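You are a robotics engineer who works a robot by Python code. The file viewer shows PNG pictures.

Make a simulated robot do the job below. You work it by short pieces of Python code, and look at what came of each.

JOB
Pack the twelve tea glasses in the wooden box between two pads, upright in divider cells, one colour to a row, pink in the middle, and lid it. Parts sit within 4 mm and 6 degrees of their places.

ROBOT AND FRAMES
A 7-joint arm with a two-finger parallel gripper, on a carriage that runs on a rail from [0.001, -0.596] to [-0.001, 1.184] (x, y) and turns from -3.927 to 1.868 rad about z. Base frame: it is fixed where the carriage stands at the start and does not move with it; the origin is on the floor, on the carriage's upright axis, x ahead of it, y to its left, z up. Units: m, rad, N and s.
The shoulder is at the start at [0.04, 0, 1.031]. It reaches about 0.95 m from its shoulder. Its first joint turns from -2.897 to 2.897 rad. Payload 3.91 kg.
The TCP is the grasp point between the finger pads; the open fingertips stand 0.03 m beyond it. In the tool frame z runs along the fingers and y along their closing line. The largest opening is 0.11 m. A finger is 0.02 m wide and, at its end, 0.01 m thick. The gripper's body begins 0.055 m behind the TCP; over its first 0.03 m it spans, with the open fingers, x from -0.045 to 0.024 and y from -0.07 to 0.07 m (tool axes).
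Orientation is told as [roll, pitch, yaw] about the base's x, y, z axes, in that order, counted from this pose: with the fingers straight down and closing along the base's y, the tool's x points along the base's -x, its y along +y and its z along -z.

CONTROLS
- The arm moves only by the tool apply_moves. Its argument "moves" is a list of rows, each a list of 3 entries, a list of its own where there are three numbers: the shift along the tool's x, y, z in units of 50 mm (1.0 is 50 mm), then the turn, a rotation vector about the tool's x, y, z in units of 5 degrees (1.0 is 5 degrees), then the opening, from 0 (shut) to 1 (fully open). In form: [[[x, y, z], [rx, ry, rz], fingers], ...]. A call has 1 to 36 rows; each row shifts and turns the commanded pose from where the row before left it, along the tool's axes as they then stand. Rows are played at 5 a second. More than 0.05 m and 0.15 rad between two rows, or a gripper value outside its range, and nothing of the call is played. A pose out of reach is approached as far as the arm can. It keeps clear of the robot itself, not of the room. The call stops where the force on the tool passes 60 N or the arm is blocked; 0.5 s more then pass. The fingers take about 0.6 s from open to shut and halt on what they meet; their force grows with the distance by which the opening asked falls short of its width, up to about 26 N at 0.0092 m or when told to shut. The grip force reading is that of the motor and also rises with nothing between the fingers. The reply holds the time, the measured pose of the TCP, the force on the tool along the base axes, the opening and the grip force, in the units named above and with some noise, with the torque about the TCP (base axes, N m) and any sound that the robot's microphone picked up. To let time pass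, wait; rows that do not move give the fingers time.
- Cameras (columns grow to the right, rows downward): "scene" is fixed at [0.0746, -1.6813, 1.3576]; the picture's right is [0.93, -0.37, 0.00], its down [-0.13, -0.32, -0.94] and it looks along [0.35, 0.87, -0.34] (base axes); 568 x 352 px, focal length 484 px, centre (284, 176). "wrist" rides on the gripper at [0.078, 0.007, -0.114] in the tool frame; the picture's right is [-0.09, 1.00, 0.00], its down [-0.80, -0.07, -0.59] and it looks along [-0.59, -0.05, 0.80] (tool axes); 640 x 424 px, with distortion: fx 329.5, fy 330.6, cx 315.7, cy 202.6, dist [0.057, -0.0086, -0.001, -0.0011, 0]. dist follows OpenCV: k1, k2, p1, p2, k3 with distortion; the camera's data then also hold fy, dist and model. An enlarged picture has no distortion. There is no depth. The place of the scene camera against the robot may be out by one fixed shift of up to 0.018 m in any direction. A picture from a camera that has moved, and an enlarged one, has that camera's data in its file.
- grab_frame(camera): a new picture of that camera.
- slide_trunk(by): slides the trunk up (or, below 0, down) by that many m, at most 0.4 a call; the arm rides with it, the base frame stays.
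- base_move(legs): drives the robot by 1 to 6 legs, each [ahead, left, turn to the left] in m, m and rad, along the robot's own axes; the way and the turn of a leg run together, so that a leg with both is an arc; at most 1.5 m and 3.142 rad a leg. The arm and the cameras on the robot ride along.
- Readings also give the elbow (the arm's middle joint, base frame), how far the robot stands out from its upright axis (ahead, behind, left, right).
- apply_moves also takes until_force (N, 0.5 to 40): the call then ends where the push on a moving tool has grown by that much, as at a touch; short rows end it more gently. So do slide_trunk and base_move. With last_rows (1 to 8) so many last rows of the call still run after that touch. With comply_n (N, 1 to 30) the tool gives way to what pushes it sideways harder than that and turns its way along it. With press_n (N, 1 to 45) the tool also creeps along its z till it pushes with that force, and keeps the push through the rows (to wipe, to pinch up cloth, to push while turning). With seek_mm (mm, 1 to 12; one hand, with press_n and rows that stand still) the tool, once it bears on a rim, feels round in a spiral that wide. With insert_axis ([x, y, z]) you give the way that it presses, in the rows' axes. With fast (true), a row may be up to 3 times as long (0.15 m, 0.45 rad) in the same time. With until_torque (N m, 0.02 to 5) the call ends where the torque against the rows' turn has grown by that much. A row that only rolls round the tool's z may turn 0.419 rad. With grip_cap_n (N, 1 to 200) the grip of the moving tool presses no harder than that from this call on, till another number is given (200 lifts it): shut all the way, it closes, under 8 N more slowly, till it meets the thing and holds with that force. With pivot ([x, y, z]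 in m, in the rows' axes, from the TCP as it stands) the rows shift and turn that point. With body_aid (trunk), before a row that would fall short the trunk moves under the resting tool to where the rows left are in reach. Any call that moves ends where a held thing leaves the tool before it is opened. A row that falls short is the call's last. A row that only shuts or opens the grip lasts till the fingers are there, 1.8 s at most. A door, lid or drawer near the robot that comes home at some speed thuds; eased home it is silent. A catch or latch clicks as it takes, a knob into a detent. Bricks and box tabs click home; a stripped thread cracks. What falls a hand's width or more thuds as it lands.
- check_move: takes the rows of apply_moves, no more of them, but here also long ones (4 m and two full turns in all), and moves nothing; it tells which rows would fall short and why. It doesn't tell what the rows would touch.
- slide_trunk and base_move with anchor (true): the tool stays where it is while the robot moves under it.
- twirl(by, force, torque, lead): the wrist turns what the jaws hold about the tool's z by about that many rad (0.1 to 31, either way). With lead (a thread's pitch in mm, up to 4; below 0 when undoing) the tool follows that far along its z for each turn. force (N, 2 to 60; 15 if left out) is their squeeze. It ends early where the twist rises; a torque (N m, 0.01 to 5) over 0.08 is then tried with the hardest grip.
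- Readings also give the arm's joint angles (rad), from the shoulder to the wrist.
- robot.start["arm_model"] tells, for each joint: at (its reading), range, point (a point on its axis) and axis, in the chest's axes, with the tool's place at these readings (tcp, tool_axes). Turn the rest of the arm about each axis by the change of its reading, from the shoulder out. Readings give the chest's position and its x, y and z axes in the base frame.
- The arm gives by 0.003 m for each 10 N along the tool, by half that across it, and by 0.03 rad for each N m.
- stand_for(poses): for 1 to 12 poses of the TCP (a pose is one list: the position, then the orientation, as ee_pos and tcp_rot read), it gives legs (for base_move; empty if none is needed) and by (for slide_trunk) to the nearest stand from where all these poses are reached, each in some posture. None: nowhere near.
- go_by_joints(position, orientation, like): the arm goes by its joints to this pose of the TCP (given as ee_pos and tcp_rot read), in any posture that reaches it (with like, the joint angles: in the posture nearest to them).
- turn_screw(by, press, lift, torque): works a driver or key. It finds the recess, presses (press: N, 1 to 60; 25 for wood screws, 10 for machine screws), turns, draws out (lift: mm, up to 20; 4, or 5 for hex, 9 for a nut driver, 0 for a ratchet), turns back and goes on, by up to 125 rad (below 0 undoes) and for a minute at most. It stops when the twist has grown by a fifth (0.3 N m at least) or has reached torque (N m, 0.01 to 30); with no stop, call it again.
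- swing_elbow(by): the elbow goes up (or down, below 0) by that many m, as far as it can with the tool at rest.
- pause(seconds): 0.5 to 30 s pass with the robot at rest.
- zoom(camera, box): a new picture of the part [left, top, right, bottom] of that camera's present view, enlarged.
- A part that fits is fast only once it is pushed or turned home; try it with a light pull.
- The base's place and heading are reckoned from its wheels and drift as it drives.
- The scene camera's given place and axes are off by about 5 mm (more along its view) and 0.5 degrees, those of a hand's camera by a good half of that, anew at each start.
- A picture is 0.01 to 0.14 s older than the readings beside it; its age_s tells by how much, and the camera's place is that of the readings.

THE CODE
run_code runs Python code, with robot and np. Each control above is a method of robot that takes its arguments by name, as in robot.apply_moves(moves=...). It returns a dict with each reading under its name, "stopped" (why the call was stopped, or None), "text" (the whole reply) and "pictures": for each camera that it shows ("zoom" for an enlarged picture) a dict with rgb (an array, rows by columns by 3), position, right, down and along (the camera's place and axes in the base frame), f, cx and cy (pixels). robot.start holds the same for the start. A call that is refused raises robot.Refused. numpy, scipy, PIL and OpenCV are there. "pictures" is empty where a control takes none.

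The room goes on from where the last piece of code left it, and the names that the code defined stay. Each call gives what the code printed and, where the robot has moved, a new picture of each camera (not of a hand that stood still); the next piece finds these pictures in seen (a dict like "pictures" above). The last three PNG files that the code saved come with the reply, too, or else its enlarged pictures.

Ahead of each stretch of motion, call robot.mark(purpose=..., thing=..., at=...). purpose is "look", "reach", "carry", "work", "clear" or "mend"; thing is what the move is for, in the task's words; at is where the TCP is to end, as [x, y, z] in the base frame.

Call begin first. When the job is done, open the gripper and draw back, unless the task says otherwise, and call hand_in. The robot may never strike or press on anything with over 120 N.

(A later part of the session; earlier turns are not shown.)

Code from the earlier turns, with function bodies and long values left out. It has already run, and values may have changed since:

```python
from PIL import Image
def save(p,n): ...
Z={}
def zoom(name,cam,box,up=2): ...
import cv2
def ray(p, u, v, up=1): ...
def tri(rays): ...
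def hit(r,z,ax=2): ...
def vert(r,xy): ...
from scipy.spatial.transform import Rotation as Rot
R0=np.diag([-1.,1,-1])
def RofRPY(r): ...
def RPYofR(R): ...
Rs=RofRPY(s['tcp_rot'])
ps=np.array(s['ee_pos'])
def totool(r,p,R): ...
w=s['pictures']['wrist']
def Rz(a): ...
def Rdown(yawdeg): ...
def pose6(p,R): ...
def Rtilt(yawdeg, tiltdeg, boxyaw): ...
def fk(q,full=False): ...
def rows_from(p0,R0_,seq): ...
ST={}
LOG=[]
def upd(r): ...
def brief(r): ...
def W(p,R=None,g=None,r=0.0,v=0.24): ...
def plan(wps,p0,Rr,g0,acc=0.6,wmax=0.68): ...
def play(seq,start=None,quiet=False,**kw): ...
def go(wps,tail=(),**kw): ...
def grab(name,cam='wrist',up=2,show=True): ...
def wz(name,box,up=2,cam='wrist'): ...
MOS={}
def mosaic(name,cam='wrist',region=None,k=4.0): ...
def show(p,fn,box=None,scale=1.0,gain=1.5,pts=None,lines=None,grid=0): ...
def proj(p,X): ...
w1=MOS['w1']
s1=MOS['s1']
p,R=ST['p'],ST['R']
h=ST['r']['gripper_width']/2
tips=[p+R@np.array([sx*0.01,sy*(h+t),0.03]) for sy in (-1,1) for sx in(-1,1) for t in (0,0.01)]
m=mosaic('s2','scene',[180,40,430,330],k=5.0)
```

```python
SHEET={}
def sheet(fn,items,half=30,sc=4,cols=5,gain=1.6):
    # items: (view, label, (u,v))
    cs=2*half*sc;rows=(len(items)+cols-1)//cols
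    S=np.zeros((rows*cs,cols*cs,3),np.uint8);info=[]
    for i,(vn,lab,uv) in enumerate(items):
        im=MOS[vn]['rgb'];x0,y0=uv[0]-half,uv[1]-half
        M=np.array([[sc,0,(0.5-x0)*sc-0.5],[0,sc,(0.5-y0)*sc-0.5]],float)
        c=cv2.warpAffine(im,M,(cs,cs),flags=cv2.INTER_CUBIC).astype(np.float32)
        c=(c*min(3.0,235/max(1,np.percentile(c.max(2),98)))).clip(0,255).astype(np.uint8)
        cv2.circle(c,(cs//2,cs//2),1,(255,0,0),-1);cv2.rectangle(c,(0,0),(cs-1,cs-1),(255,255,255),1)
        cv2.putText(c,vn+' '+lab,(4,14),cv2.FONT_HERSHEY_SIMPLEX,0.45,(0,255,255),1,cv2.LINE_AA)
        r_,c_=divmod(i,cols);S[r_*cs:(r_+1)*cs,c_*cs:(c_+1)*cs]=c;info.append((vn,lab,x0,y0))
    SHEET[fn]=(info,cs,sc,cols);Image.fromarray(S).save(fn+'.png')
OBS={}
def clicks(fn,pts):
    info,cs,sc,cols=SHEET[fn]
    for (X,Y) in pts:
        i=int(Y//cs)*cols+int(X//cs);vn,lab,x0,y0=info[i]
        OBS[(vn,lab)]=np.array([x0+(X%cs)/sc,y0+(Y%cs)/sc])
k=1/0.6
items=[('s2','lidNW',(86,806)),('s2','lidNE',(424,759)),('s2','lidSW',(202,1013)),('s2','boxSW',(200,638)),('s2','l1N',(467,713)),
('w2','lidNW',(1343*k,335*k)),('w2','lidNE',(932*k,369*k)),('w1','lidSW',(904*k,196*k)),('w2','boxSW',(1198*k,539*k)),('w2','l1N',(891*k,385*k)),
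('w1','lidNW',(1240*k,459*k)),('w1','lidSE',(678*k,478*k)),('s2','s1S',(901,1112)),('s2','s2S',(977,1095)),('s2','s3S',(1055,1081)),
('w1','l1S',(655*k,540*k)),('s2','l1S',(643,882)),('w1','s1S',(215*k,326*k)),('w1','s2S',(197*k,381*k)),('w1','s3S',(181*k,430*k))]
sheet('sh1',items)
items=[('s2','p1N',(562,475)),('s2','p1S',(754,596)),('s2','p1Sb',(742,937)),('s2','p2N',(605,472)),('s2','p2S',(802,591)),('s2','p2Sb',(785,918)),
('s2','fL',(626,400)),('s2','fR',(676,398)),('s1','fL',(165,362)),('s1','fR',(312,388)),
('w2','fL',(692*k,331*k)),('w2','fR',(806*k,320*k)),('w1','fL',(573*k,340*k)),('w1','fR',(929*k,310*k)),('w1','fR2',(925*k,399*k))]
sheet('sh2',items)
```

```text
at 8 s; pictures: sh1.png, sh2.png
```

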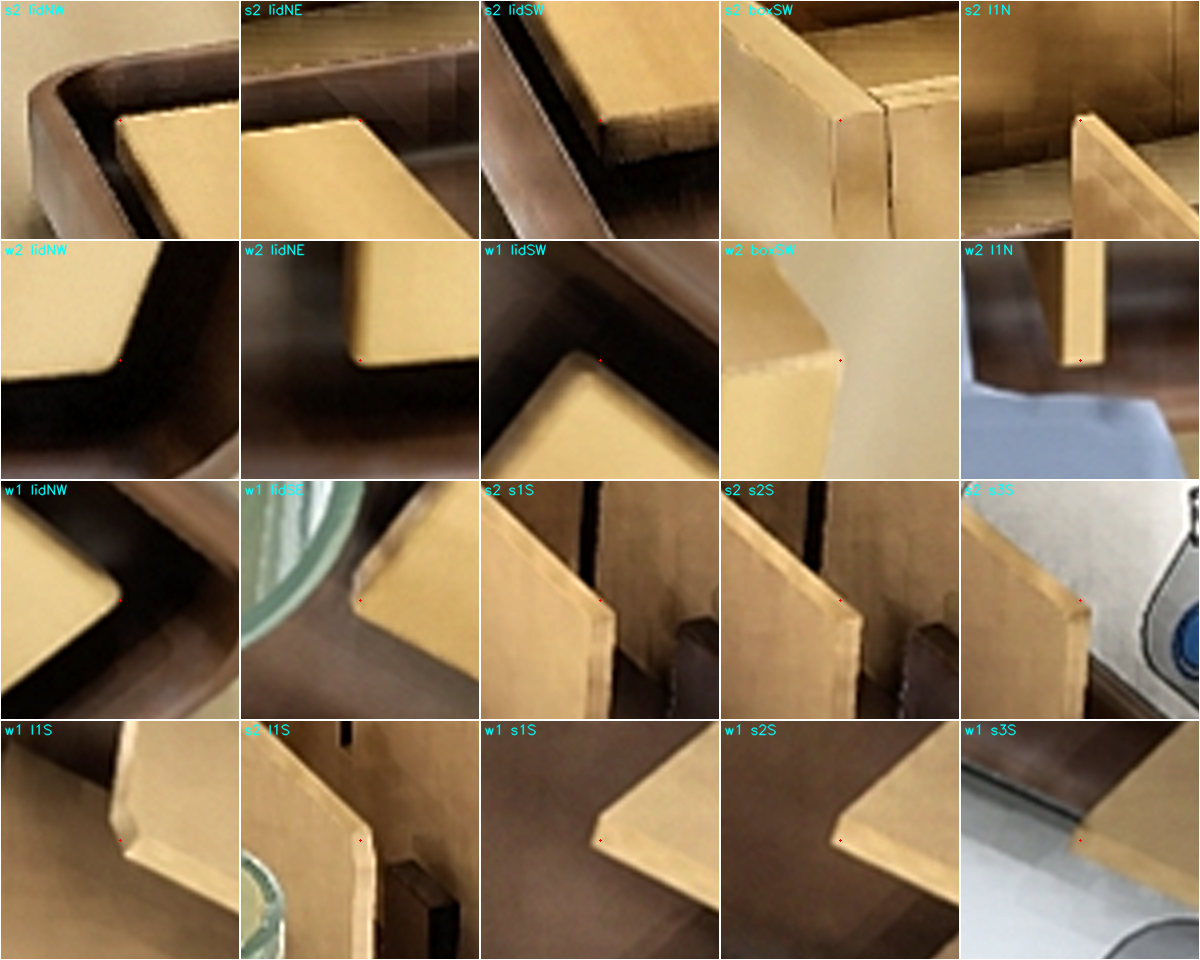

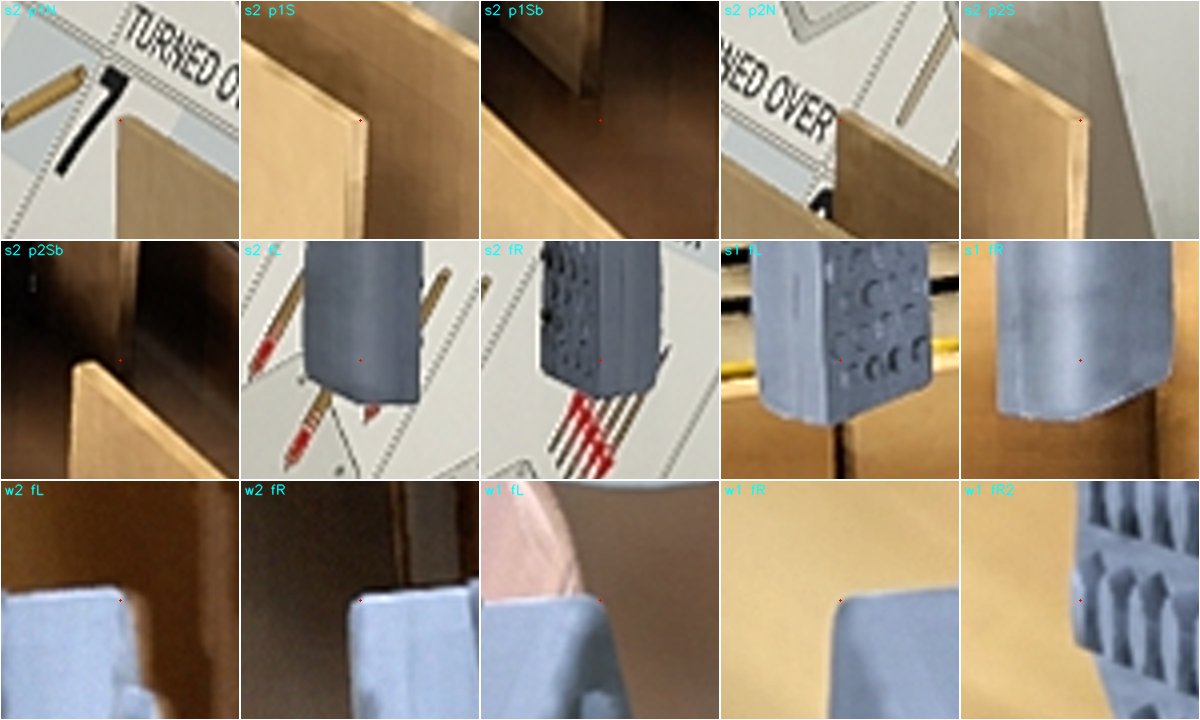

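```python
from scipy.optimize import least_squares
clicks('sh1',[(116,119),(361,117),(603,122),(830,118),(1083,114),(115,373),(358,367),(579,351),(842,352),(1083,366),(124,593),(359,613),(603,613),(850,619),(1081,610),(131,849),(358,824),(597,829),(836,831),(1074,840)])
clicks('sh2',[(125,114),(357,121),(588,100),(846,110),(1078,120)])
FOBS=[]  # (view, sx, sy, uv)
def sheetuv(fn,X,Y):
    info,cs,sc,cols=SHEET[fn];i=int(Y//cs)*cols+int(X//cs);vn,lab,x0,y0=info[i]
    return vn,np.array([x0+(X%cs)/sc,y0+(Y%cs)/sc])
for (X,Y,sx,sy) in [(124,587,1,-1),(347,598,1,1),(597,595,1,-1),(836,597,1,1),(419,403,1,1),(598,399,1,-1),(541,371,-1,-1),(830,425,1,1),(930,386,-1,1),(997,413,1,-1)]:
    vn,uv=sheetuv('sh2',X,Y);FOBS.append((vn,sx,sy,uv))
for vn in ('w1','w2'):
    m=MOS[vn];p,R=m['tcp'];print(R.T@(m['position']-p),R.T@m['right'],R.T@m['along'])
for n,pp in (('h',[(1,-1,(894,121)),(-1,-1,(956,315))]),('i',[(1,1,(287,92)),(-1,1,(256,312))])):
    MOS['w0'+n]=dict(Z[n],tcp=(ps,Rs),cam='wrist',w=0.1102)
    for sx,sy,uv in pp: FOBS.append(('w0'+n,sx,sy,np.array(uv)/2))
# glass rim centres from rim outlines are added later
CAL=dict(sc=np.zeros(6),he=np.zeros(6),fi=np.array([0.010,0.001,0.030]),vw={})
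def orth(m):
    C=np.c_[m['right'],m['down'],m['along']];U,_,Vt=np.linalg.svd(C);return U@Vt
def camof(vn,cal=None):
    cal=cal or CAL;m=MOS[vn] if isinstance(vn,str) else vn
    C=m.setdefault('C',orth(m)) if 'C' not in m else m['C'];o=np.array(m['position'],float)
    if m['cam']=='scene':
        C=Rot.from_rotvec(cal['sc'][3:]).as_matrix()@C;o=o+cal['sc'][:3]
    else:
        p,R=m['tcp'];h=cal['he'];C=Rot.from_rotvec(R@h[3:]).as_matrix()@C;o=o+R@h[:3]
        v=cal['vw'].get(vn) if isinstance(vn,str) else None
        if v is not None:
            Q=Rot.from_rotvec(v[3:]).as_matrix();C=Q@C;o=p+Q@(o-p)+v[:3]
    return dict(position=o,right=C[:,0],down=C[:,1],along=C[:,2],f=m['f'],cx=m['cx'],cy=m['cy'],rgb=m['rgb'])
PTS={}
def ba(extra=None,sv=(0.0003,0.0007),verbose=True):
    labs=sorted({l for (_,l) in OBS if sum(1 for (v,l2) in OBS if l2==l)>=2})
    vws=sorted({v for (v,l) in OBS if l in labs and MOS[v]['cam']=='wrist'})
    X0=[tri([ray(camof(v),*uv) for (v,l2),uv in OBS.items() if l2==l])[0] for l in labs]
    x0=np.r_[CAL['sc'],CAL['he'],CAL['fi'],np.zeros(6*len(vws)),np.ravel(X0)]
    def unpack(x):
        cal=dict(sc=x[:6],he=x[6:12],fi=x[12:15],vw={v:x[15+6*i:21+6*i] for i,v in enumerate(vws)})
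        return cal,dict(zip(labs,x[15+6*len(vws):].reshape(-1,3)))
    def res(x,detail=False):
        cal,P=unpack(x);cams={};out=[];names=[]
        for (v,l),uv in OBS.items():
            if l in P:
                if v not in cams: cams[v]=camof(v,cal)
                out.append((proj(cams[v],P[l])[0]-uv)/(0.8 if MOS[v]['cam']=='scene' else 1.3));names.append((v,l))
        c0=dict(cal,vw={})
        for v,sx,sy,uv in FOBS:
            m=MOS[v];p,R=m['tcp'];a,d,zt=cal['fi']
            out.append((proj(camof(v,c0),p+R@np.array([sx*a,sy*(m['w']/2+d),zt]))[0]-uv)/(1.5 if m['cam']=='scene' else 2.5));names.append((v,'f',sx,sy))
        if detail: return names,out
        pr=[cal['sc'][:3]/0.010,cal['sc'][3:]/0.008,cal['he'][:3]/0.003,cal['he'][3:]/0.005,(cal['fi']-[0.010,0.001,0.030])/[0.0007,0.001,0.0005]]
        for v in vws: pr+=[cal['vw'][v][:3]/sv[0],cal['vw'][v][3:]/sv[1]]
        if extra: pr.append(extra(P))
        return np.r_[np.ravel(out),np.concatenate(pr)]
    s=least_squares(res,x0,x_scale=1e-3,loss='soft_l1',f_scale=1.5)
    cal,P=unpack(s.x);CAL.update(cal);PTS.update(P)
    if verbose:
        sd=np.sqrt(np.diag(np.linalg.inv(s.jac.T@s.jac)))
        print('cost',s.cost,'sc',cal['sc']*1e3,'\nhe',cal['he']*1e3,'sd',sd[6:12]*1e3,'\nfi',cal['fi']*1e3)
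        for v in vws: print(v,(cal['vw'][v]*1e3).round(2))
        for n,o in zip(*res(s.x,True)):
            if np.abs(o).max()>1.5: print('  res',n,o.round(1))
        for l in labs: print(l,P[l])
def ex(P): return np.array([P['lidNW'][2]-P['lidNE'][2],P['lidNW'][2]-P['lidSW'][2],P['s1S'][2]-P['s2S'][2],P['s1S'][2]-P['s3S'][2],P['s1S'][2]-P['l1N'][2]])/0.0005
ba(ex)
```

```text
[ 0.0777  0.0058 -0.1124] [-0.0869  0.9962 -0.0002] [-0.5911 -0.0515  0.805 ]
[ 0.0771  0.0087 -0.1118] [-0.0886  0.9961  0.0005] [-0.5913 -0.0529  0.8047]
cost 31.63488181602097 sc [ 1.3402 -0.6033  2.1843 -3.3727 -3.8913  2.0954] 
he [-1.4014 -0.2159  1.0434  5.1989  1.2338  4.3583] sd [0.444  0.4273 1.0393 2.0462 2.2724 2.1673] 
fi [10.1011  1.0959 29.9756]
w1 [ 0.04 -0.07 -0.05 -0.18 -0.03 -0.04]
w2 [ 0.06  0.02  0.05  0.08  0.   -0.09]
  res ('w2', 'f', 1, -1) [-7.5  0.5]
  res ('w2', 'f', 1, 1) [-6.1  0.4]
  res ('w1', 'f', 1, -1) [3.3 0.6]
  res ('w1', 'f', 1, 1) [2.6 0.9]
  res ('w0h', 'f', 1, -1) [-0.2 -2.3]
  res ('w0i', 'f', 1, 1) [ 0.3 -2.2]
boxSW [ 0.4182 -0.2498  0.8513]
l1N [ 0.5733 -0.3308  0.8084]
l1S [ 0.5744 -0.6027  0.8089]
lidNE [ 0.5465 -0.3209  0.7764]
lidNW [ 0.326  -0.3209  0.7764]
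lidSW [ 0.3261 -0.6091  0.7765]
s1S [ 0.5802 -0.8719  0.8082]
s2S [ 0.6204 -0.872   0.808 ]
s3S [ 0.6606 -0.8718  0.808 ]
at 8 s; pictures: none, as the robot has not moved
```

```python
for r,vn in zip(LOG,('w1','w2')):
    pw=r['pictures'].get('wrist')
    print(r['ee_pos'],r['tcp_rot'],None if pw is None else (pw['position'],pw['along']),MOS[vn]['position'],MOS[vn]['along'])
    p,R=fk(np.array(r['joint angles']));Cx=np.array(r['chest axes']).T
    print('  fk',np.array(r['chest position'])+Cx@p,RPYofR(Cx@R),r['chest position'],r['chest axes'],r['robot x, y, heading'],r['trunk travel left (down, up)'])
    C=orth(MOS[vn]);Ct=np.c_[Rs.T@w['right'],Rs.T@w['down'],Rs.T@w['along']];Rt=C@Ct.T
    print('  from cam',MOS[vn]['position']-Rt@np.array([0.078,0.007,-0.114]),Rot.from_matrix(Rt@R0.T).as_euler('xyz'))
print(seen['wrist']['position'])
```

```text
[0.3303, -0.701, 1.0884] [0.005, -0.001, 0.701] None [ 0.2675 -0.7472  1.2007] [ 0.4829  0.3455 -0.8047]
  fk [ 0.3304 -0.7023  1.0896] [0.003  0.0003 0.7034] [0.0006, -0.4178, 1.0323] [[1.0, -0.0073, 0.0001], [0.0073, 1.0, -0.0001], [-0.0001, 0.0001, 1.0]] [-0.001, -0.4211, -0.013] [-0.476, 0.114]
  from cam [ 0.3312 -0.7017  1.0867] [ 0.0053 -0.0002  0.7018]
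[0.6359, -0.4653, 1.0652] [0.001, 0.008, 1.571] None [ 0.6273 -0.5415  1.1776] [ 0.052   0.5849 -0.8095]
  fk [ 0.6353 -0.4663  1.0659] [0.0006 0.0092 1.5686] [0.0006, -0.4179, 1.0322] [[1.0, -0.0073, 0.0], [0.0073, 1.0, 0.0], [0.0, 0.0, 1.0]] [-0.0009, -0.4211, -0.013] [-0.476, 0.114]
  from cam [ 0.6343 -0.4645  1.0629] [0.0006 0.0083 1.5702]
[ 0.6273 -0.5415  1.1776]
at 8 s; pictures: none, as the robot has not moved
```

```python
for i in range(4):
    r=robot.pause(seconds=0.5);g=robot.grab_frame(camera='wrist')['pictures']['wrist']
    print(r['ee_pos'],r['tcp_rot'],r['joint angles'],r['contact_force'],r['wrist_torque'],r['gripper_width'],g['position'],g['along'],g['right'])
```

```text
[0.6358, -0.4653, 1.065] [0.001, 0.008, 1.571] [0.442, 0.648, 0.628, 1.262, -0.38, 1.347, -1.405] [-0.2, 0.4, -0.5] [0.0, -0.01, -0.02] 0.0195 [ 0.6271 -0.5414  1.1774] [ 0.0523  0.5849 -0.8094] [-0.9961  0.0887 -0.0004]
[0.6358, -0.4653, 1.065] [0.001, 0.008, 1.571] [0.442, 0.648, 0.628, 1.262, -0.38, 1.347, -1.405] [0.1, 0.6, -0.2] [0.0, 0.02, 0.02] 0.0195 [ 0.6271 -0.5414  1.1774] [ 0.0523  0.5849 -0.8094] [-0.9961  0.0887 -0.0003]
[0.6358, -0.4653, 1.065] [0.001, 0.008, 1.571] [0.442, 0.649, 0.628, 1.262, -0.38, 1.347, -1.405] [0.9, 0.4, -0.6] [0.0, -0.01, 0.03] 0.0195 [ 0.6271 -0.5415  1.1774] [ 0.0522  0.585  -0.8094] [-0.9961  0.0887 -0.0002]
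[0.6358, -0.4653, 1.065] [0.001, 0.008, 1.571] [0.442, 0.649, 0.628, 1.262, -0.38, 1.347, -1.405] [0.5, -1.0, -0.7] [0.0, -0.02, 0.0] 0.0195 [ 0.6271 -0.5414  1.1774] [ 0.0522  0.585  -0.8094] [-0.9961  0.0887 -0.0002]
at 10 s; pictures: scene, wrist
```

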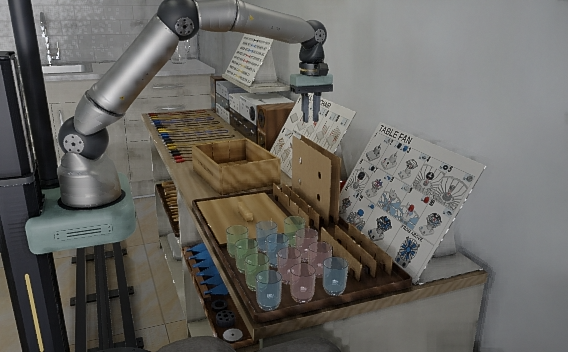

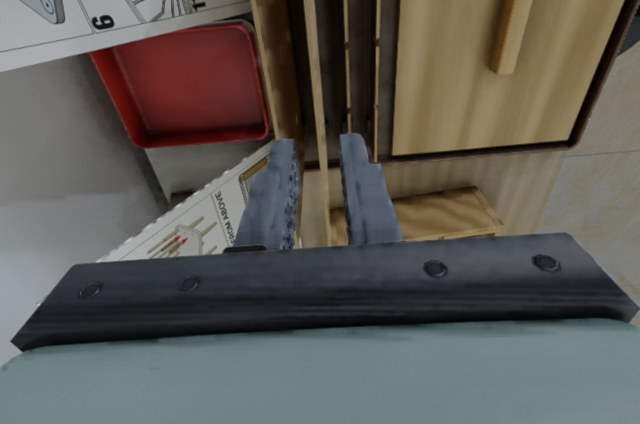

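```python
Ct=np.mean([MOS[v]['tcp'][1].T@orth(MOS[v]) for v in ('w0h','w1','w2')],axis=0);U,_,Vt=np.linalg.svd(Ct);Ct=U@Vt
C_NOM=np.array([0.0772,0.007,-0.1123])
def tcp_from_cam(m):
    R=orth(m)@Ct.T;return np.array(m['position'])-R@C_NOM,R
for v in ('w0h','w0i','w1','w2'):
    MOS[v].setdefault('read',MOS[v]['tcp']);MOS[v]['tcp']=tcp_from_cam(MOS[v]);print(v,(MOS[v]['tcp'][0]-MOS[v]['read'][0])*1e3)
for a,b in (('s1','w1'),('s2','w2')):
    MOS[a].setdefault('read',MOS[a]['tcp']);MOS[a]['tcp']=MOS[b]['tcp']
ba(ex)
for mode in ('tcp','read'):
  for v,sx,sy,uv in FOBS:
    m=MOS[v]
    if m['cam']=='scene':
        p,R=m[mode];a,d,zt=CAL['fi'];print(mode,v,(proj(camof(v),p+R@np.array([sx*a,sy*(m['w']/2+d),zt]))[0]-uv).round(1))
```

```text
w0h [ 0.5458 -0.5876  0.3122]
w0i [ 0.5458 -0.5876  0.3122]
w1 [ 0.3379 -1.2027  0.0103]
w2 [-1.6235  0.0998 -0.515 ]
cost 4.827028178776803 sc [ 5.1     4.4809 -0.9702 -2.2865 -3.65    3.7346] 
he [-1.8056 -1.0175  2.0615  3.0438 -0.6827  2.9358] sd [0.3981 0.3248 0.9066 1.8688 2.1536 1.9215] 
fi [ 9.6592  0.8677 29.9454]
w1 [ 0.05 -0.04 -0.08 -0.18 -0.02 -0.  ]
w2 [-0.05  0.05  0.06  0.12  0.11 -0.  ]
boxSW [ 0.418  -0.2495  0.8517]
l1N [ 0.5728 -0.3302  0.8089]
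l1S [ 0.5736 -0.6021  0.8099]
lidNE [ 0.5461 -0.3204  0.7772]
lidNW [ 0.3262 -0.3207  0.7773]
lidSW [ 0.3266 -0.6086  0.7774]
s1S [ 0.5796 -0.87    0.8089]
s2S [ 0.6196 -0.87    0.8087]
s3S [ 0.6596 -0.8698  0.8087]
tcp s2 [-0.2  0.2]
tcp s2 [-0.6  0.1]
tcp s2 [-0.6 -0.1]
tcp s1 [-0.4  0.3]
tcp s1 [ 0.8 -0.8]
tcp s1 [0.8 0.3]
read s2 [ 2.5 -0.9]
read s2 [ 2.1 -0.9]
read s2 [ 2.1 -1.2]
read s1 [-1.8 -0.3]
read s1 [-0.5 -1.4]
read s1 [-0.8 -0.3]
at 10 s; pictures: none, as the robot has not moved
```

```python
def edgefit(cam,A,B,half=6,n=40,pol=0,t0=0.05,t1=0.95,chan=None,avg=4):
    # strongest edge near the projected segment A-B; returns image points
    a,b=proj(cam,[A,B]);d=(b-a)/np.linalg.norm(b-a);nrm=np.array([-d[1],d[0]])
    img=cam['rgb'].astype(np.float32);img=img.mean(2) if chan is None else img@np.array(chan,np.float32)
    s=np.arange(-half,half+0.01,0.25);out=[]
    for t in np.linspace(t0,t1,n):
        c=a+(b-a)*t
        P=c[None,None]+s[None,:,None]*nrm+np.arange(-avg,avg+1)[:,None,None]*d-0.5
        pr=cv2.remap(img,P[...,0].astype(np.float32),P[...,1].astype(np.float32),cv2.INTER_CUBIC).mean(0)
        g=np.gradient(cv2.GaussianBlur(pr[None],(0,0),2)[0]);g=np.abs(g) if pol==0 else g*pol
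        i=int(np.argmax(g))
        if 0<i<len(s)-1: out.append(c+nrm*(s[i]+0.25*0.5*(g[i-1]-g[i+1])/(g[i-1]-2*g[i]+g[i+1])))
    return np.array(out)
def ortho(vn,z,xr,yr,res=0.00025,yaw=0,c=(0,0)):
    cam=camof(vn);xs=np.arange(xr[0],xr[1],res)+res/2;ys=np.arange(yr[1],yr[0],-res)-res/2
    X,Y=np.meshgrid(xs,ys);P=np.c_[X.ravel(),Y.ravel(),np.zeros(X.size)]@Rz(yaw).T+[c[0],c[1],z]
    uv=(proj(cam,P)-0.5).astype(np.float32).reshape(*X.shape,2)
    return cv2.remap(cam['rgb'],uv[...,0],uv[...,1],cv2.INTER_CUBIC),xs,ys
cs_=camof('s2');cw=camof('w2')
for zt in (0.962,0.965,0.968):
    print(zt,[hit(ray(cs_,*OBS[('s2',l)]),zt) for l in ('p1N','p1S','p2N','p2S')])
    print('   ',[hit(ray(cw,u/0.6,v/0.6),zt) for u,v in [(718,10),(745,10),(757,400),(776,400),(598,50),(618,50)]])
print(vert(ray(cs_,*OBS[('s2','p1Sb')]),hit(ray(cs_,*OBS[('s2','p1S')]),0.965)))
show(MOS['w2'],'t1',[950,0,1600,1000],1.2)
```

```text
0.962 [array([ 0.6346, -0.3359,  0.962 ]), array([ 0.6352, -0.5992,  0.962 ]), array([ 0.6638, -0.3366,  0.962 ]), array([ 0.6633, -0.6002,  0.962 ])]
    [array([ 0.6372, -0.5201,  0.962 ]), array([ 0.631 , -0.5195,  0.962 ]), array([ 0.6369, -0.4165,  0.962 ]), array([ 0.6311, -0.416 ,  0.962 ]), array([ 0.6664, -0.5146,  0.962 ]), array([ 0.6617, -0.5141,  0.962 ])]
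0.965 [array([ 0.6304, -0.3461,  0.965 ]), array([ 0.631 , -0.6074,  0.965 ]), array([ 0.6593, -0.3468,  0.965 ]), array([ 0.6589, -0.6083,  0.965 ])]
    [array([ 0.6371, -0.5204,  0.965 ]), array([ 0.631 , -0.5198,  0.965 ]), array([ 0.6368, -0.4182,  0.965 ]), array([ 0.6311, -0.4177,  0.965 ]), array([ 0.6659, -0.5149,  0.965 ]), array([ 0.6612, -0.5145,  0.965 ])]
0.968 [array([ 0.6262, -0.3563,  0.968 ]), array([ 0.6268, -0.6156,  0.968 ]), array([ 0.6549, -0.357 ,  0.968 ]), array([ 0.6545, -0.6165,  0.968 ])]
    [array([ 0.637 , -0.5207,  0.968 ]), array([ 0.631 , -0.5201,  0.968 ]), array([ 0.6367, -0.42  ,  0.968 ]), array([ 0.631 , -0.4195,  0.968 ]), array([ 0.6653, -0.5153,  0.968 ]), array([ 0.6608, -0.5149,  0.968 ])]
[ 0.6305 -0.6071  0.7697]
t1 origin [950, 0] scale 1.2
at 10 s; pictures: t1.png
```

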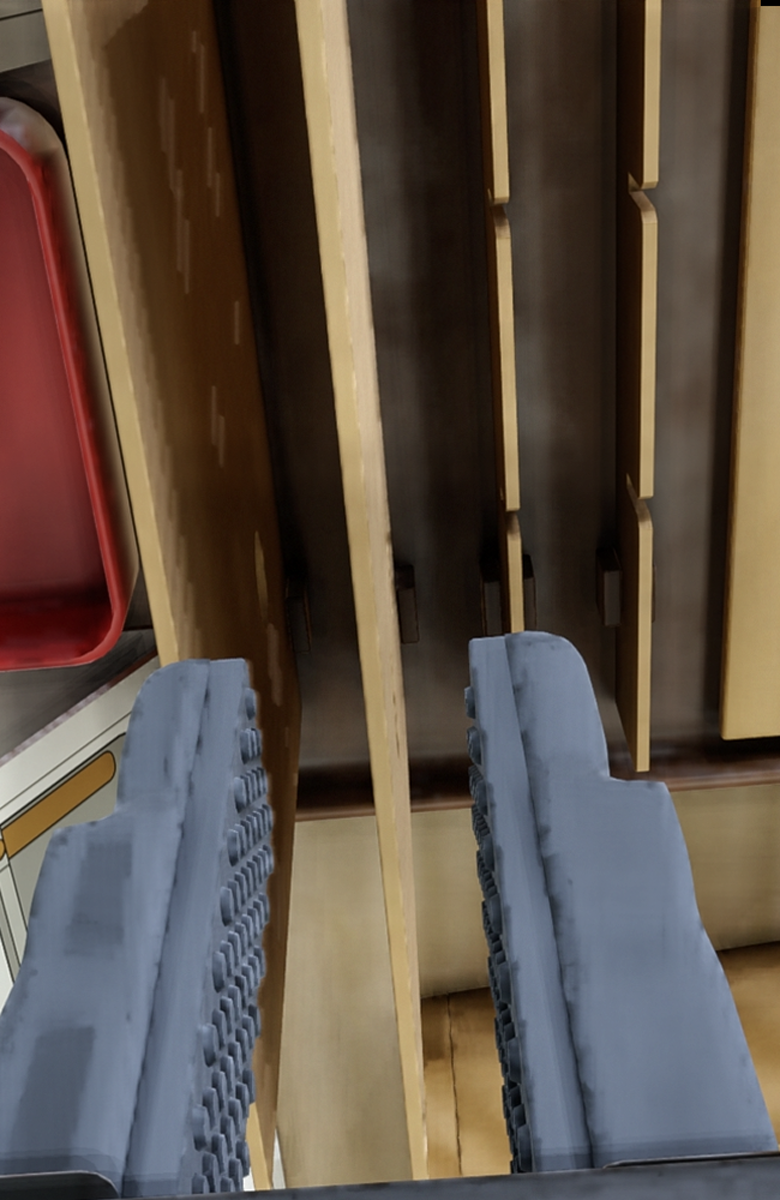

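```python
def upd(r):
    g=robot.grab_frame(camera='wrist')['pictures']['wrist']
    ST['p'],ST['R']=tcp_from_cam(g);ST['r']=r;ST['rp']=np.array(r['ee_pos'])
    r['camp']=ST['p'].copy();r['camR']=ST['R'].copy()
    return r
def brief(r):
    print('t',r['time'],'p',ST['p'],'read-cam',((ST['rp']-ST['p'])*1e3).round(1),'rpy',np.degrees(RPYofR(ST['R'])).round(2),'F',r['contact_force'],'T',r['wrist_torque'],'w',r['gripper_width'],'gf',r['grip_force'],'stopped',r['stopped'])
    for l in r['text'].split('\n'):
        if not l.startswith(('time','ee_pos','tcp_rot','contact_force','wrist_torque','gripper_width','grip_force','elbow','stands out','chest','robot x','trunk','joints allow')): print('   ',l)
upd(r)
r=go([W([0.6354,-0.4675,0.973],Rdown(90),0.16,v=0.12)])
m=mosaic('w3',region=[200,0,480,285]);show(m,'t1')
m=mosaic('s3','scene',[270,90,383,230],k=5.0);show(m,'t2',scale=1.5)
```

```text
t 11.7 p [ 0.6377 -0.4667  0.9741] read-cam [-0.   1.4  0.7] rpy [ 0.   -0.12 89.89] F [-0.6, -0.6, 0.2] T [-0.01, -0.02, -0.02] w 0.0177 gf 0.1 stopped None
    joint angles: [0.438, 0.724, 0.59, 1.391, -0.415, 1.15, -1.372]
    rows 5 err mm [2.3 0.8 1.1] deg [ 0.12  0.   -0.11]
w3 mosaic 1119 1128 6 1326.3000000000002
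t1 origin [0, 0] scale 1.0
s3 mosaic 568 694 3 2397.3
t2 origin [0, 0] scale 1.5
at 12 s; pictures: scene, wrist, t1.png, t2.png
```

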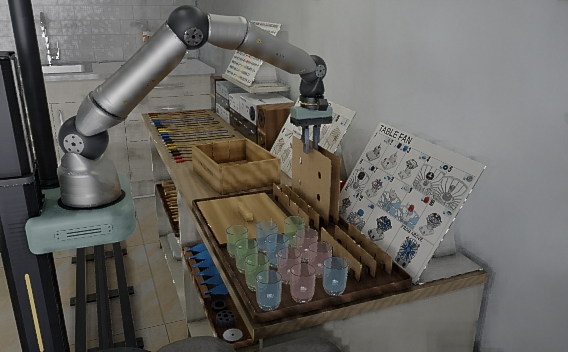

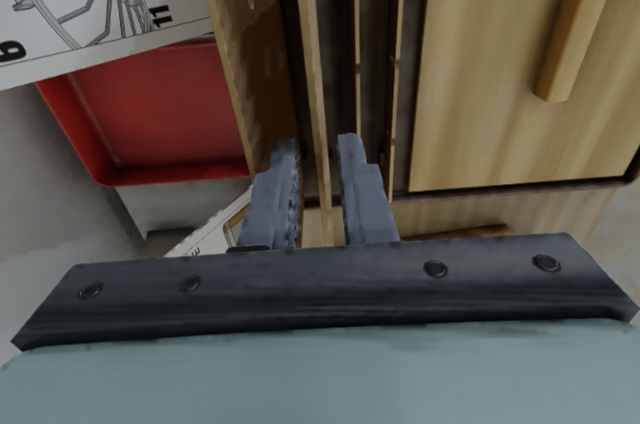

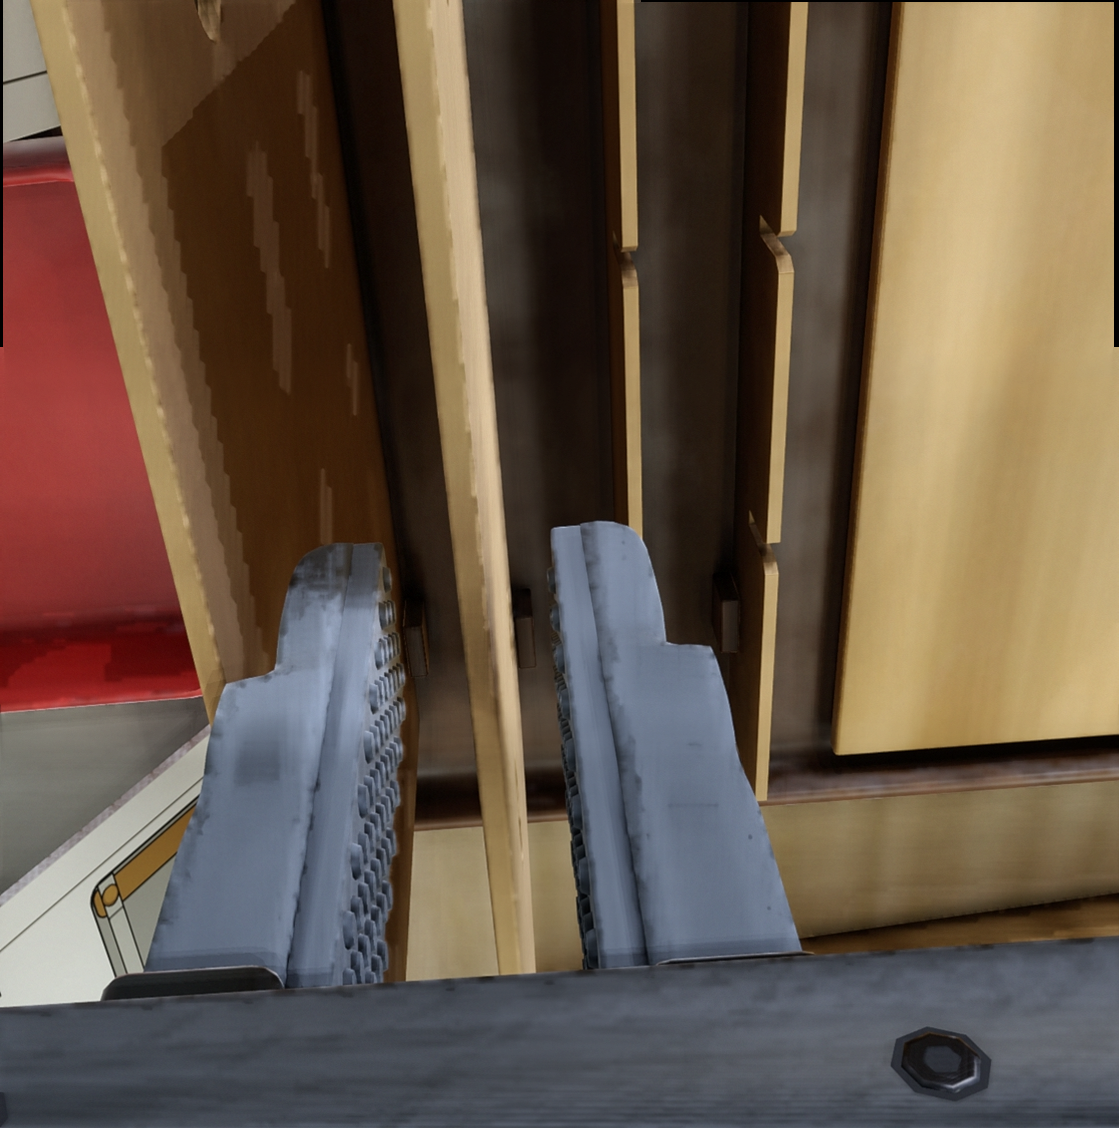

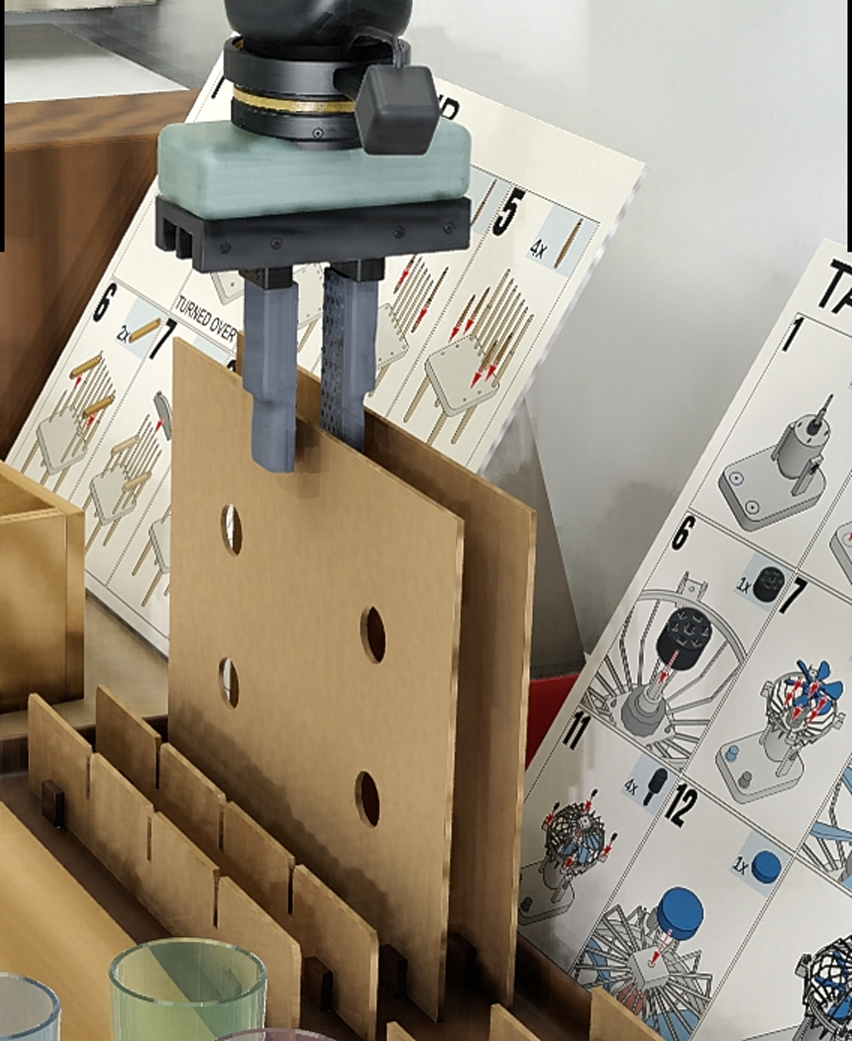

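```python
cw=camof('w3');p,R=MOS['w3']['tcp']
for u,v in [(396,10),(431,10),(498,960),(520,960)]:
    X=hit(ray(cw,u,v),0.962);print(X,(R.T@(X-p)*1e3).round(1))
print(hit(ray(cw,836,754),0.7772),PTS['lidNE'],hit(ray(cw,761,800),0.8089),PTS['l1N'])
a,d,zt=CAL['fi'];print(proj(cw,[p+R@np.array([a,sy*(0.0177/2+d),zt]) for sy in(-1,1)]))
cs3=camof('s3');print(proj(cs3,[p+R@np.array([a,sy*(0.0177/2+d),zt]) for sy in(1,)])*1.5)
```

```text
[ 0.6384 -0.5304  0.962 ] [63.7 -0.8 11.9]
[ 0.6356 -0.5301  0.962 ] [63.5  2.  11.9]
[ 0.6383 -0.4265  0.962 ] [-40.2  -0.5  12.1]
[ 0.6355 -0.4263  0.962 ] [-40.4   2.3  12.1]
[ 0.5477 -0.3217  0.7772] [ 0.5461 -0.3204  0.7772] [ 0.5746 -0.3317  0.8089] [ 0.5728 -0.3302  0.8089]
[[382.3421 542.1801]
 [551.2961 528.2136]]
[[298.0565 473.3434]]
at 12 s; pictures: none, as the robot has not moved
```

```python
def setpose(m,p,Rread):
    m['given']=m.get('given',{k_:np.array(m[k_]) for k_ in ('position','right','down','along')})
    m['tcp']=(np.array(p),Rread)
    if m['cam']=='wrist':
        C=Rread@Ct;m['position']=np.array(p)+Rread@C_NOM;m['right'],m['down'],m['along']=C.T;m['C']=C
def avgR(A,B): return Rot.from_matrix([A,B]).mean().as_matrix()
def upd(r):
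    g=robot.grab_frame(camera='wrist')['pictures']['wrist']
    pc,Rc=tcp_from_cam(g);ST['p']=np.array(r['ee_pos']);ST['R']=avgR(RofRPY(r['tcp_rot']),Rc);ST['r']=r;ST['pc']=pc
    r['camp']=pc;r['camR']=Rc
    return r
def brief(r):
    print('t',r['time'],'p',ST['p'],'cam-read',((ST['pc']-ST['p'])*1e3).round(1),'rpy',np.degrees(RPYofR(ST['R'])).round(2),'F',r['contact_force'],'T',r['wrist_torque'],'w',r['gripper_width'],'gf',r['grip_force'],'stopped',r['stopped'])
    for l in r['text'].split('\n'):
        if not l.startswith(('time','ee_pos','tcp_rot','contact_force','wrist_torque','gripper_width','grip_force','elbow','stands out','chest','robot x','trunk','joints allow')): print('   ',l)
upd(LOG[-1])
MOS['w3']['read']=(ST['p'],RofRPY(LOG[-1]['tcp_rot']))
for v in ('w0h','w0i','w1','w2','w3'):
    m=MOS[v];setpose(m,m['read'][0],avgR(m['read'][1],m['tcp'][1]))
for a,b in (('s1','w1'),('s2','w2'),('s3','w3')): MOS[a]['tcp']=MOS[b]['tcp']
_mos=mosaic
def mosaic(name,cam='wrist',region=None,k=4.0):
    m=_mos(name,cam,region,k);setpose(m,ST['p'].copy(),ST['R'].copy());return m
OBS[('w3','lidNE')]=np.array([835.,755]);OBS[('w3','l1N')]=np.array([761.,800])
FOBS+= [('w3',1,-1,np.array([383,542.])),('w3',1,1,np.array([550.5,528])),('s3',1,1,np.array([294,472])/1.5)]
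CAL['vw']={}
ba(ex)
```

```text
cost 4.833092204090464 sc [ 0.2487  3.1377  0.5161 -3.0387 -5.1377  0.3635] 
he [-1.7217 -0.6141  2.2253  4.8575 -1.7053  4.971 ] sd [0.3741 0.2959 0.8363 1.778  1.9511 1.9103] 
fi [ 9.6584  0.8281 29.9426]
w1 [ 0.05 -0.07 -0.08 -0.24 -0.02 -0.05]
w2 [-0.02  0.1   0.1   0.25  0.13 -0.08]
w3 [-0.01 -0.04 -0.03 -0.07 -0.    0.03]
boxSW [ 0.4198 -0.2481  0.8512]
l1N [ 0.5749 -0.3293  0.8083]
l1S [ 0.5751 -0.6013  0.8091]
lidNE [ 0.5482 -0.3191  0.7763]
lidNW [ 0.3276 -0.3192  0.7764]
lidSW [ 0.3272 -0.6073  0.7764]
s1S [ 0.5804 -0.87    0.8082]
s2S [ 0.6206 -0.8701  0.8081]
s3S [ 0.6608 -0.87    0.8081]
at 12 s; pictures: none, as the robot has not moved
```

```python
def grip(g,n=1,**kw):
    return play([(ST['p'],ST['R'],g)]*n,**kw)
r=grip(0.0)
robot.mark(purpose='carry',thing='bottom pad',at=[0.43,-0.11,0.865])
r=go([W([0.637,-0.4653,1.095],r=0.05,v=0.15),W([0.528,-0.21,1.10],Rdown(96))],tail=[0,0,0])
m=mosaic('w4');show(m,'t1',scale=0.6)
m=mosaic('s4','scene',[180,40,330,210],k=5.0);show(m,'t2',scale=1.4)
```

```text
t 12.3 p [ 0.6376 -0.4653  0.975 ] cam-read [-0.  -1.4 -0.7] rpy [ 0.   -0.06 89.88] F [-0.1, 0.1, 0.3] T [0.02, 0.02, 0.02] w 0.002 gf 25.9 stopped None
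    mean force: [-0.33, 0.06, -0.06]
    joint angles: [0.438, 0.724, 0.59, 1.391, -0.415, 1.15, -1.374]
    rows 1 err mm [-0.1  0.   0.2] deg [-0.    0.    0.01]
t 15.2 p [ 0.528  -0.2116  1.0992] cam-read [ 0.1 -1.   0.1] rpy [-0.41 -0.17 95.9 ] F [-0.3, 0.2, 0.1] T [-0.01, -0.02, 0.01] w 0.002 gf 26.3 stopped None
    mean force: [0.42, -0.18, -0.54]
    joint angles: [0.126, 0.452, 0.749, 1.497, -0.314, 1.307, -1.028]
    rows 14 err mm [ 0.  -1.6 -0.8] deg [ 0.21 -0.39 -0.1 ]
w4 mosaic 2524 1138 15 1336.9
t1 origin [0, 0] scale 0.6
s4 mosaic 749 844 6 2397.3
t2 origin [0, 0] scale 1.4
at 15 s; pictures: scene, wrist, t1.png, t2.png
```

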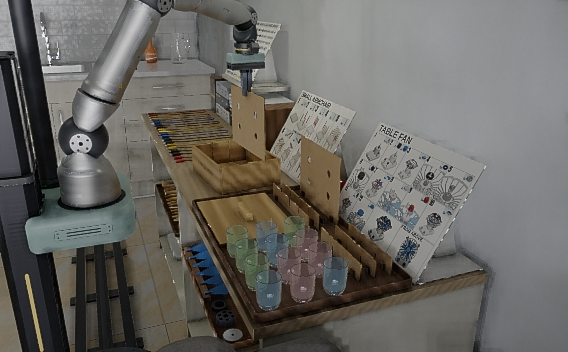

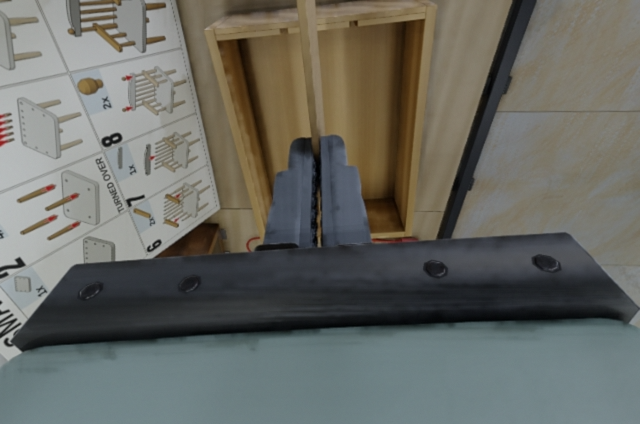

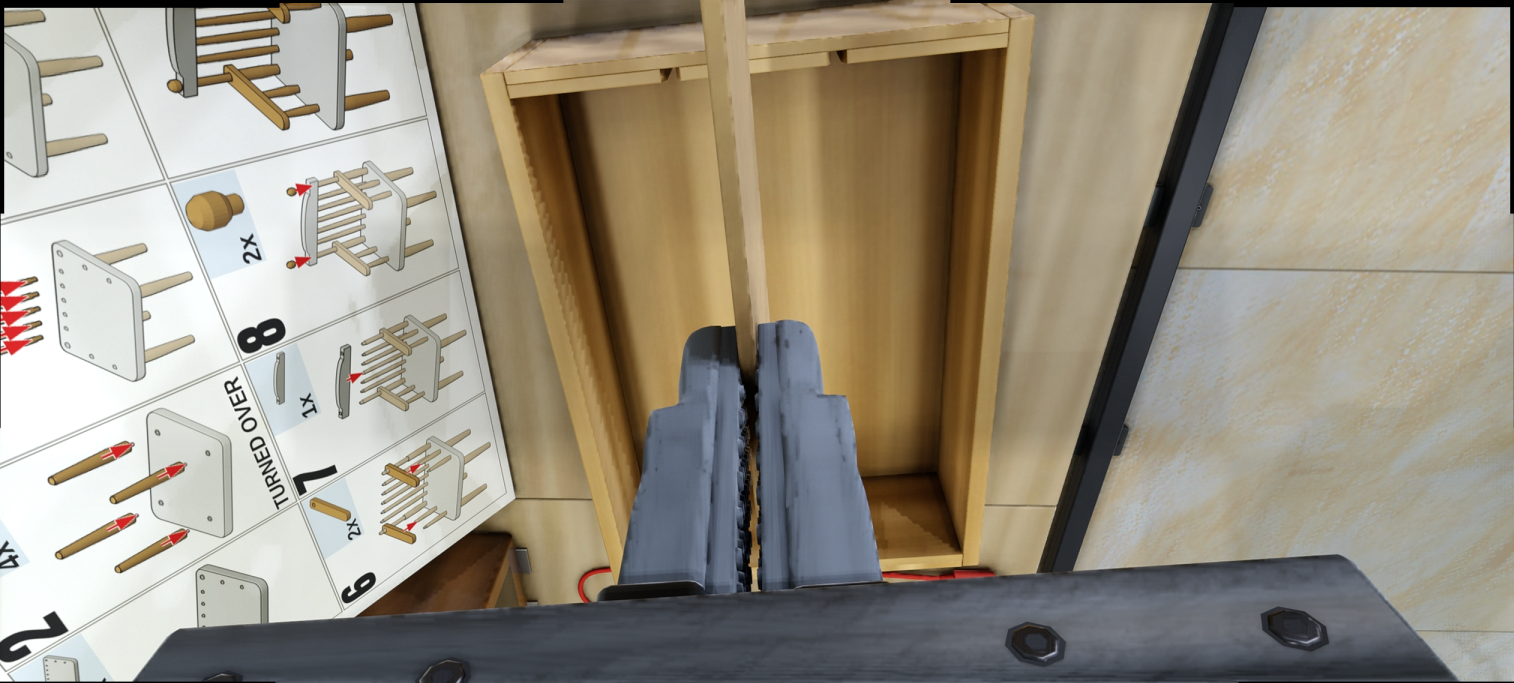

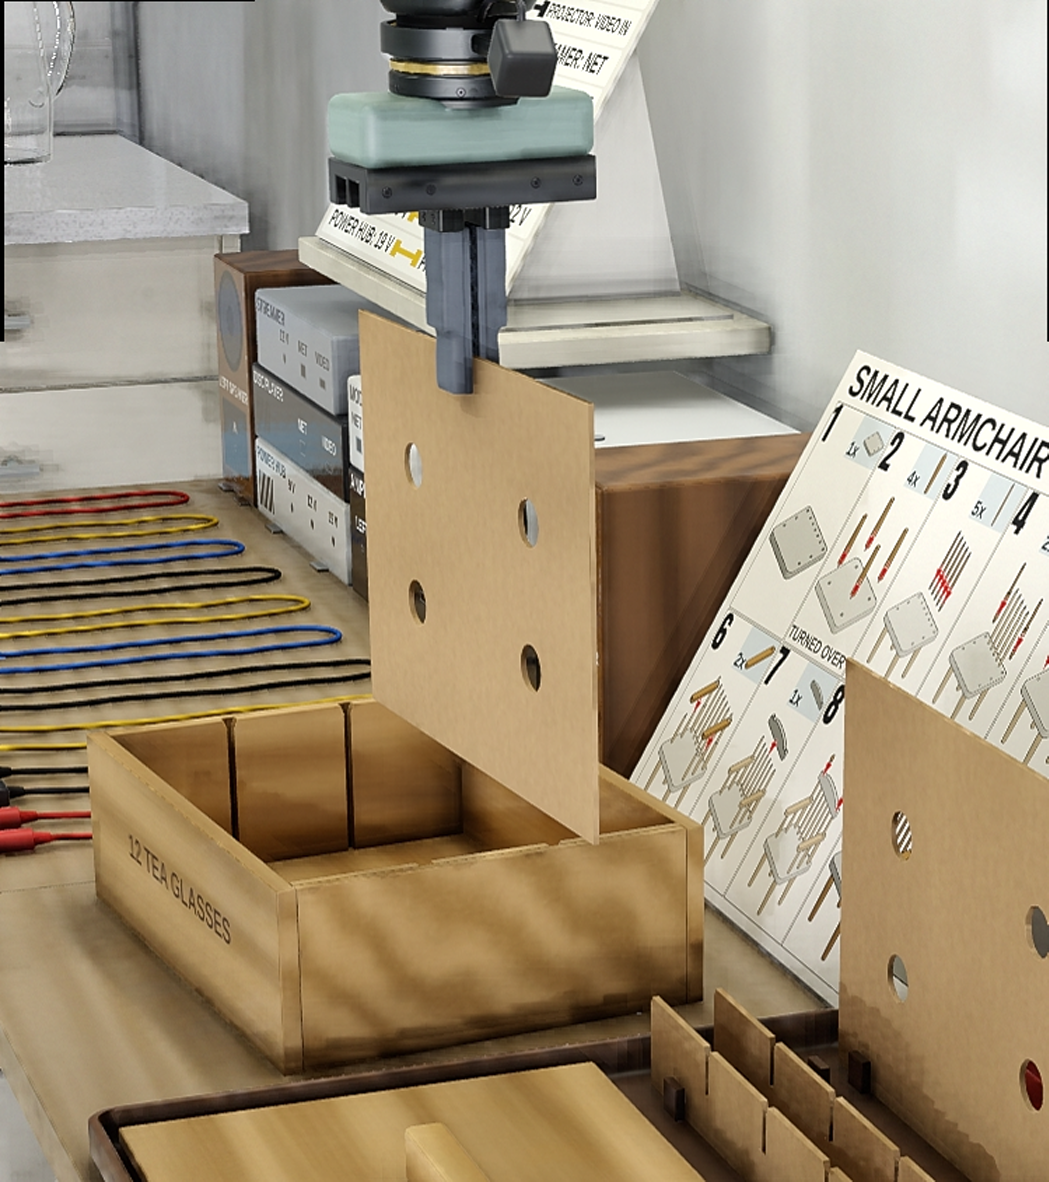

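```python
k=1/0.6;j=1/1.4
items=[('w4','bSWo',(1033*k,16*k)),('w4','bSEo',(481*k,75*k)),('w4','bSWi',(1007*k,47*k)),('w4','bSEi',(509*k,98*k)),('w4','bNWi',(962*k,555*k)),
('w4','gSE',(671*k,75*k)),('w4','gSW',(838*k,58*k)),('w4','fNW',(937*k,473*k)),('w4','bNWo',(978*k,566*k)),('w4','fSW',(962*k,53*k)),
('s2','bSWo',(200,636)),('s2','bSEo',(501,590)),('s2','bNWo',(64,523)),('s2','bNEo',(331,490)),('s2','fNE',(329,595)),
('s2','gNW',(165,515)),('s2','gNE',(247,505)),('s2','gSW',(302,615)),('s2','gSE',(394,603)),('s2','tSW',(203,768))]
sheet('sh3',items,half=24,sc=5)
items=[('s4','pNt',(360*j,311*j)),('s4','pSt',(591*j,404*j)),('s4','pNb',(374*j,699*j)),('s4','pSb',(596*j,842*j)),('s4','f',(462*j,388*j)),('s2','gNWb',(169,610)),('s2','gNEb',(251,605)),('s2','tSE',(501,708)),('s2','tNW',(70,643))]
sheet('sh4',items,half=24,sc=5)
```

```text
at 15 s; pictures: sh3.png, sh4.png
```

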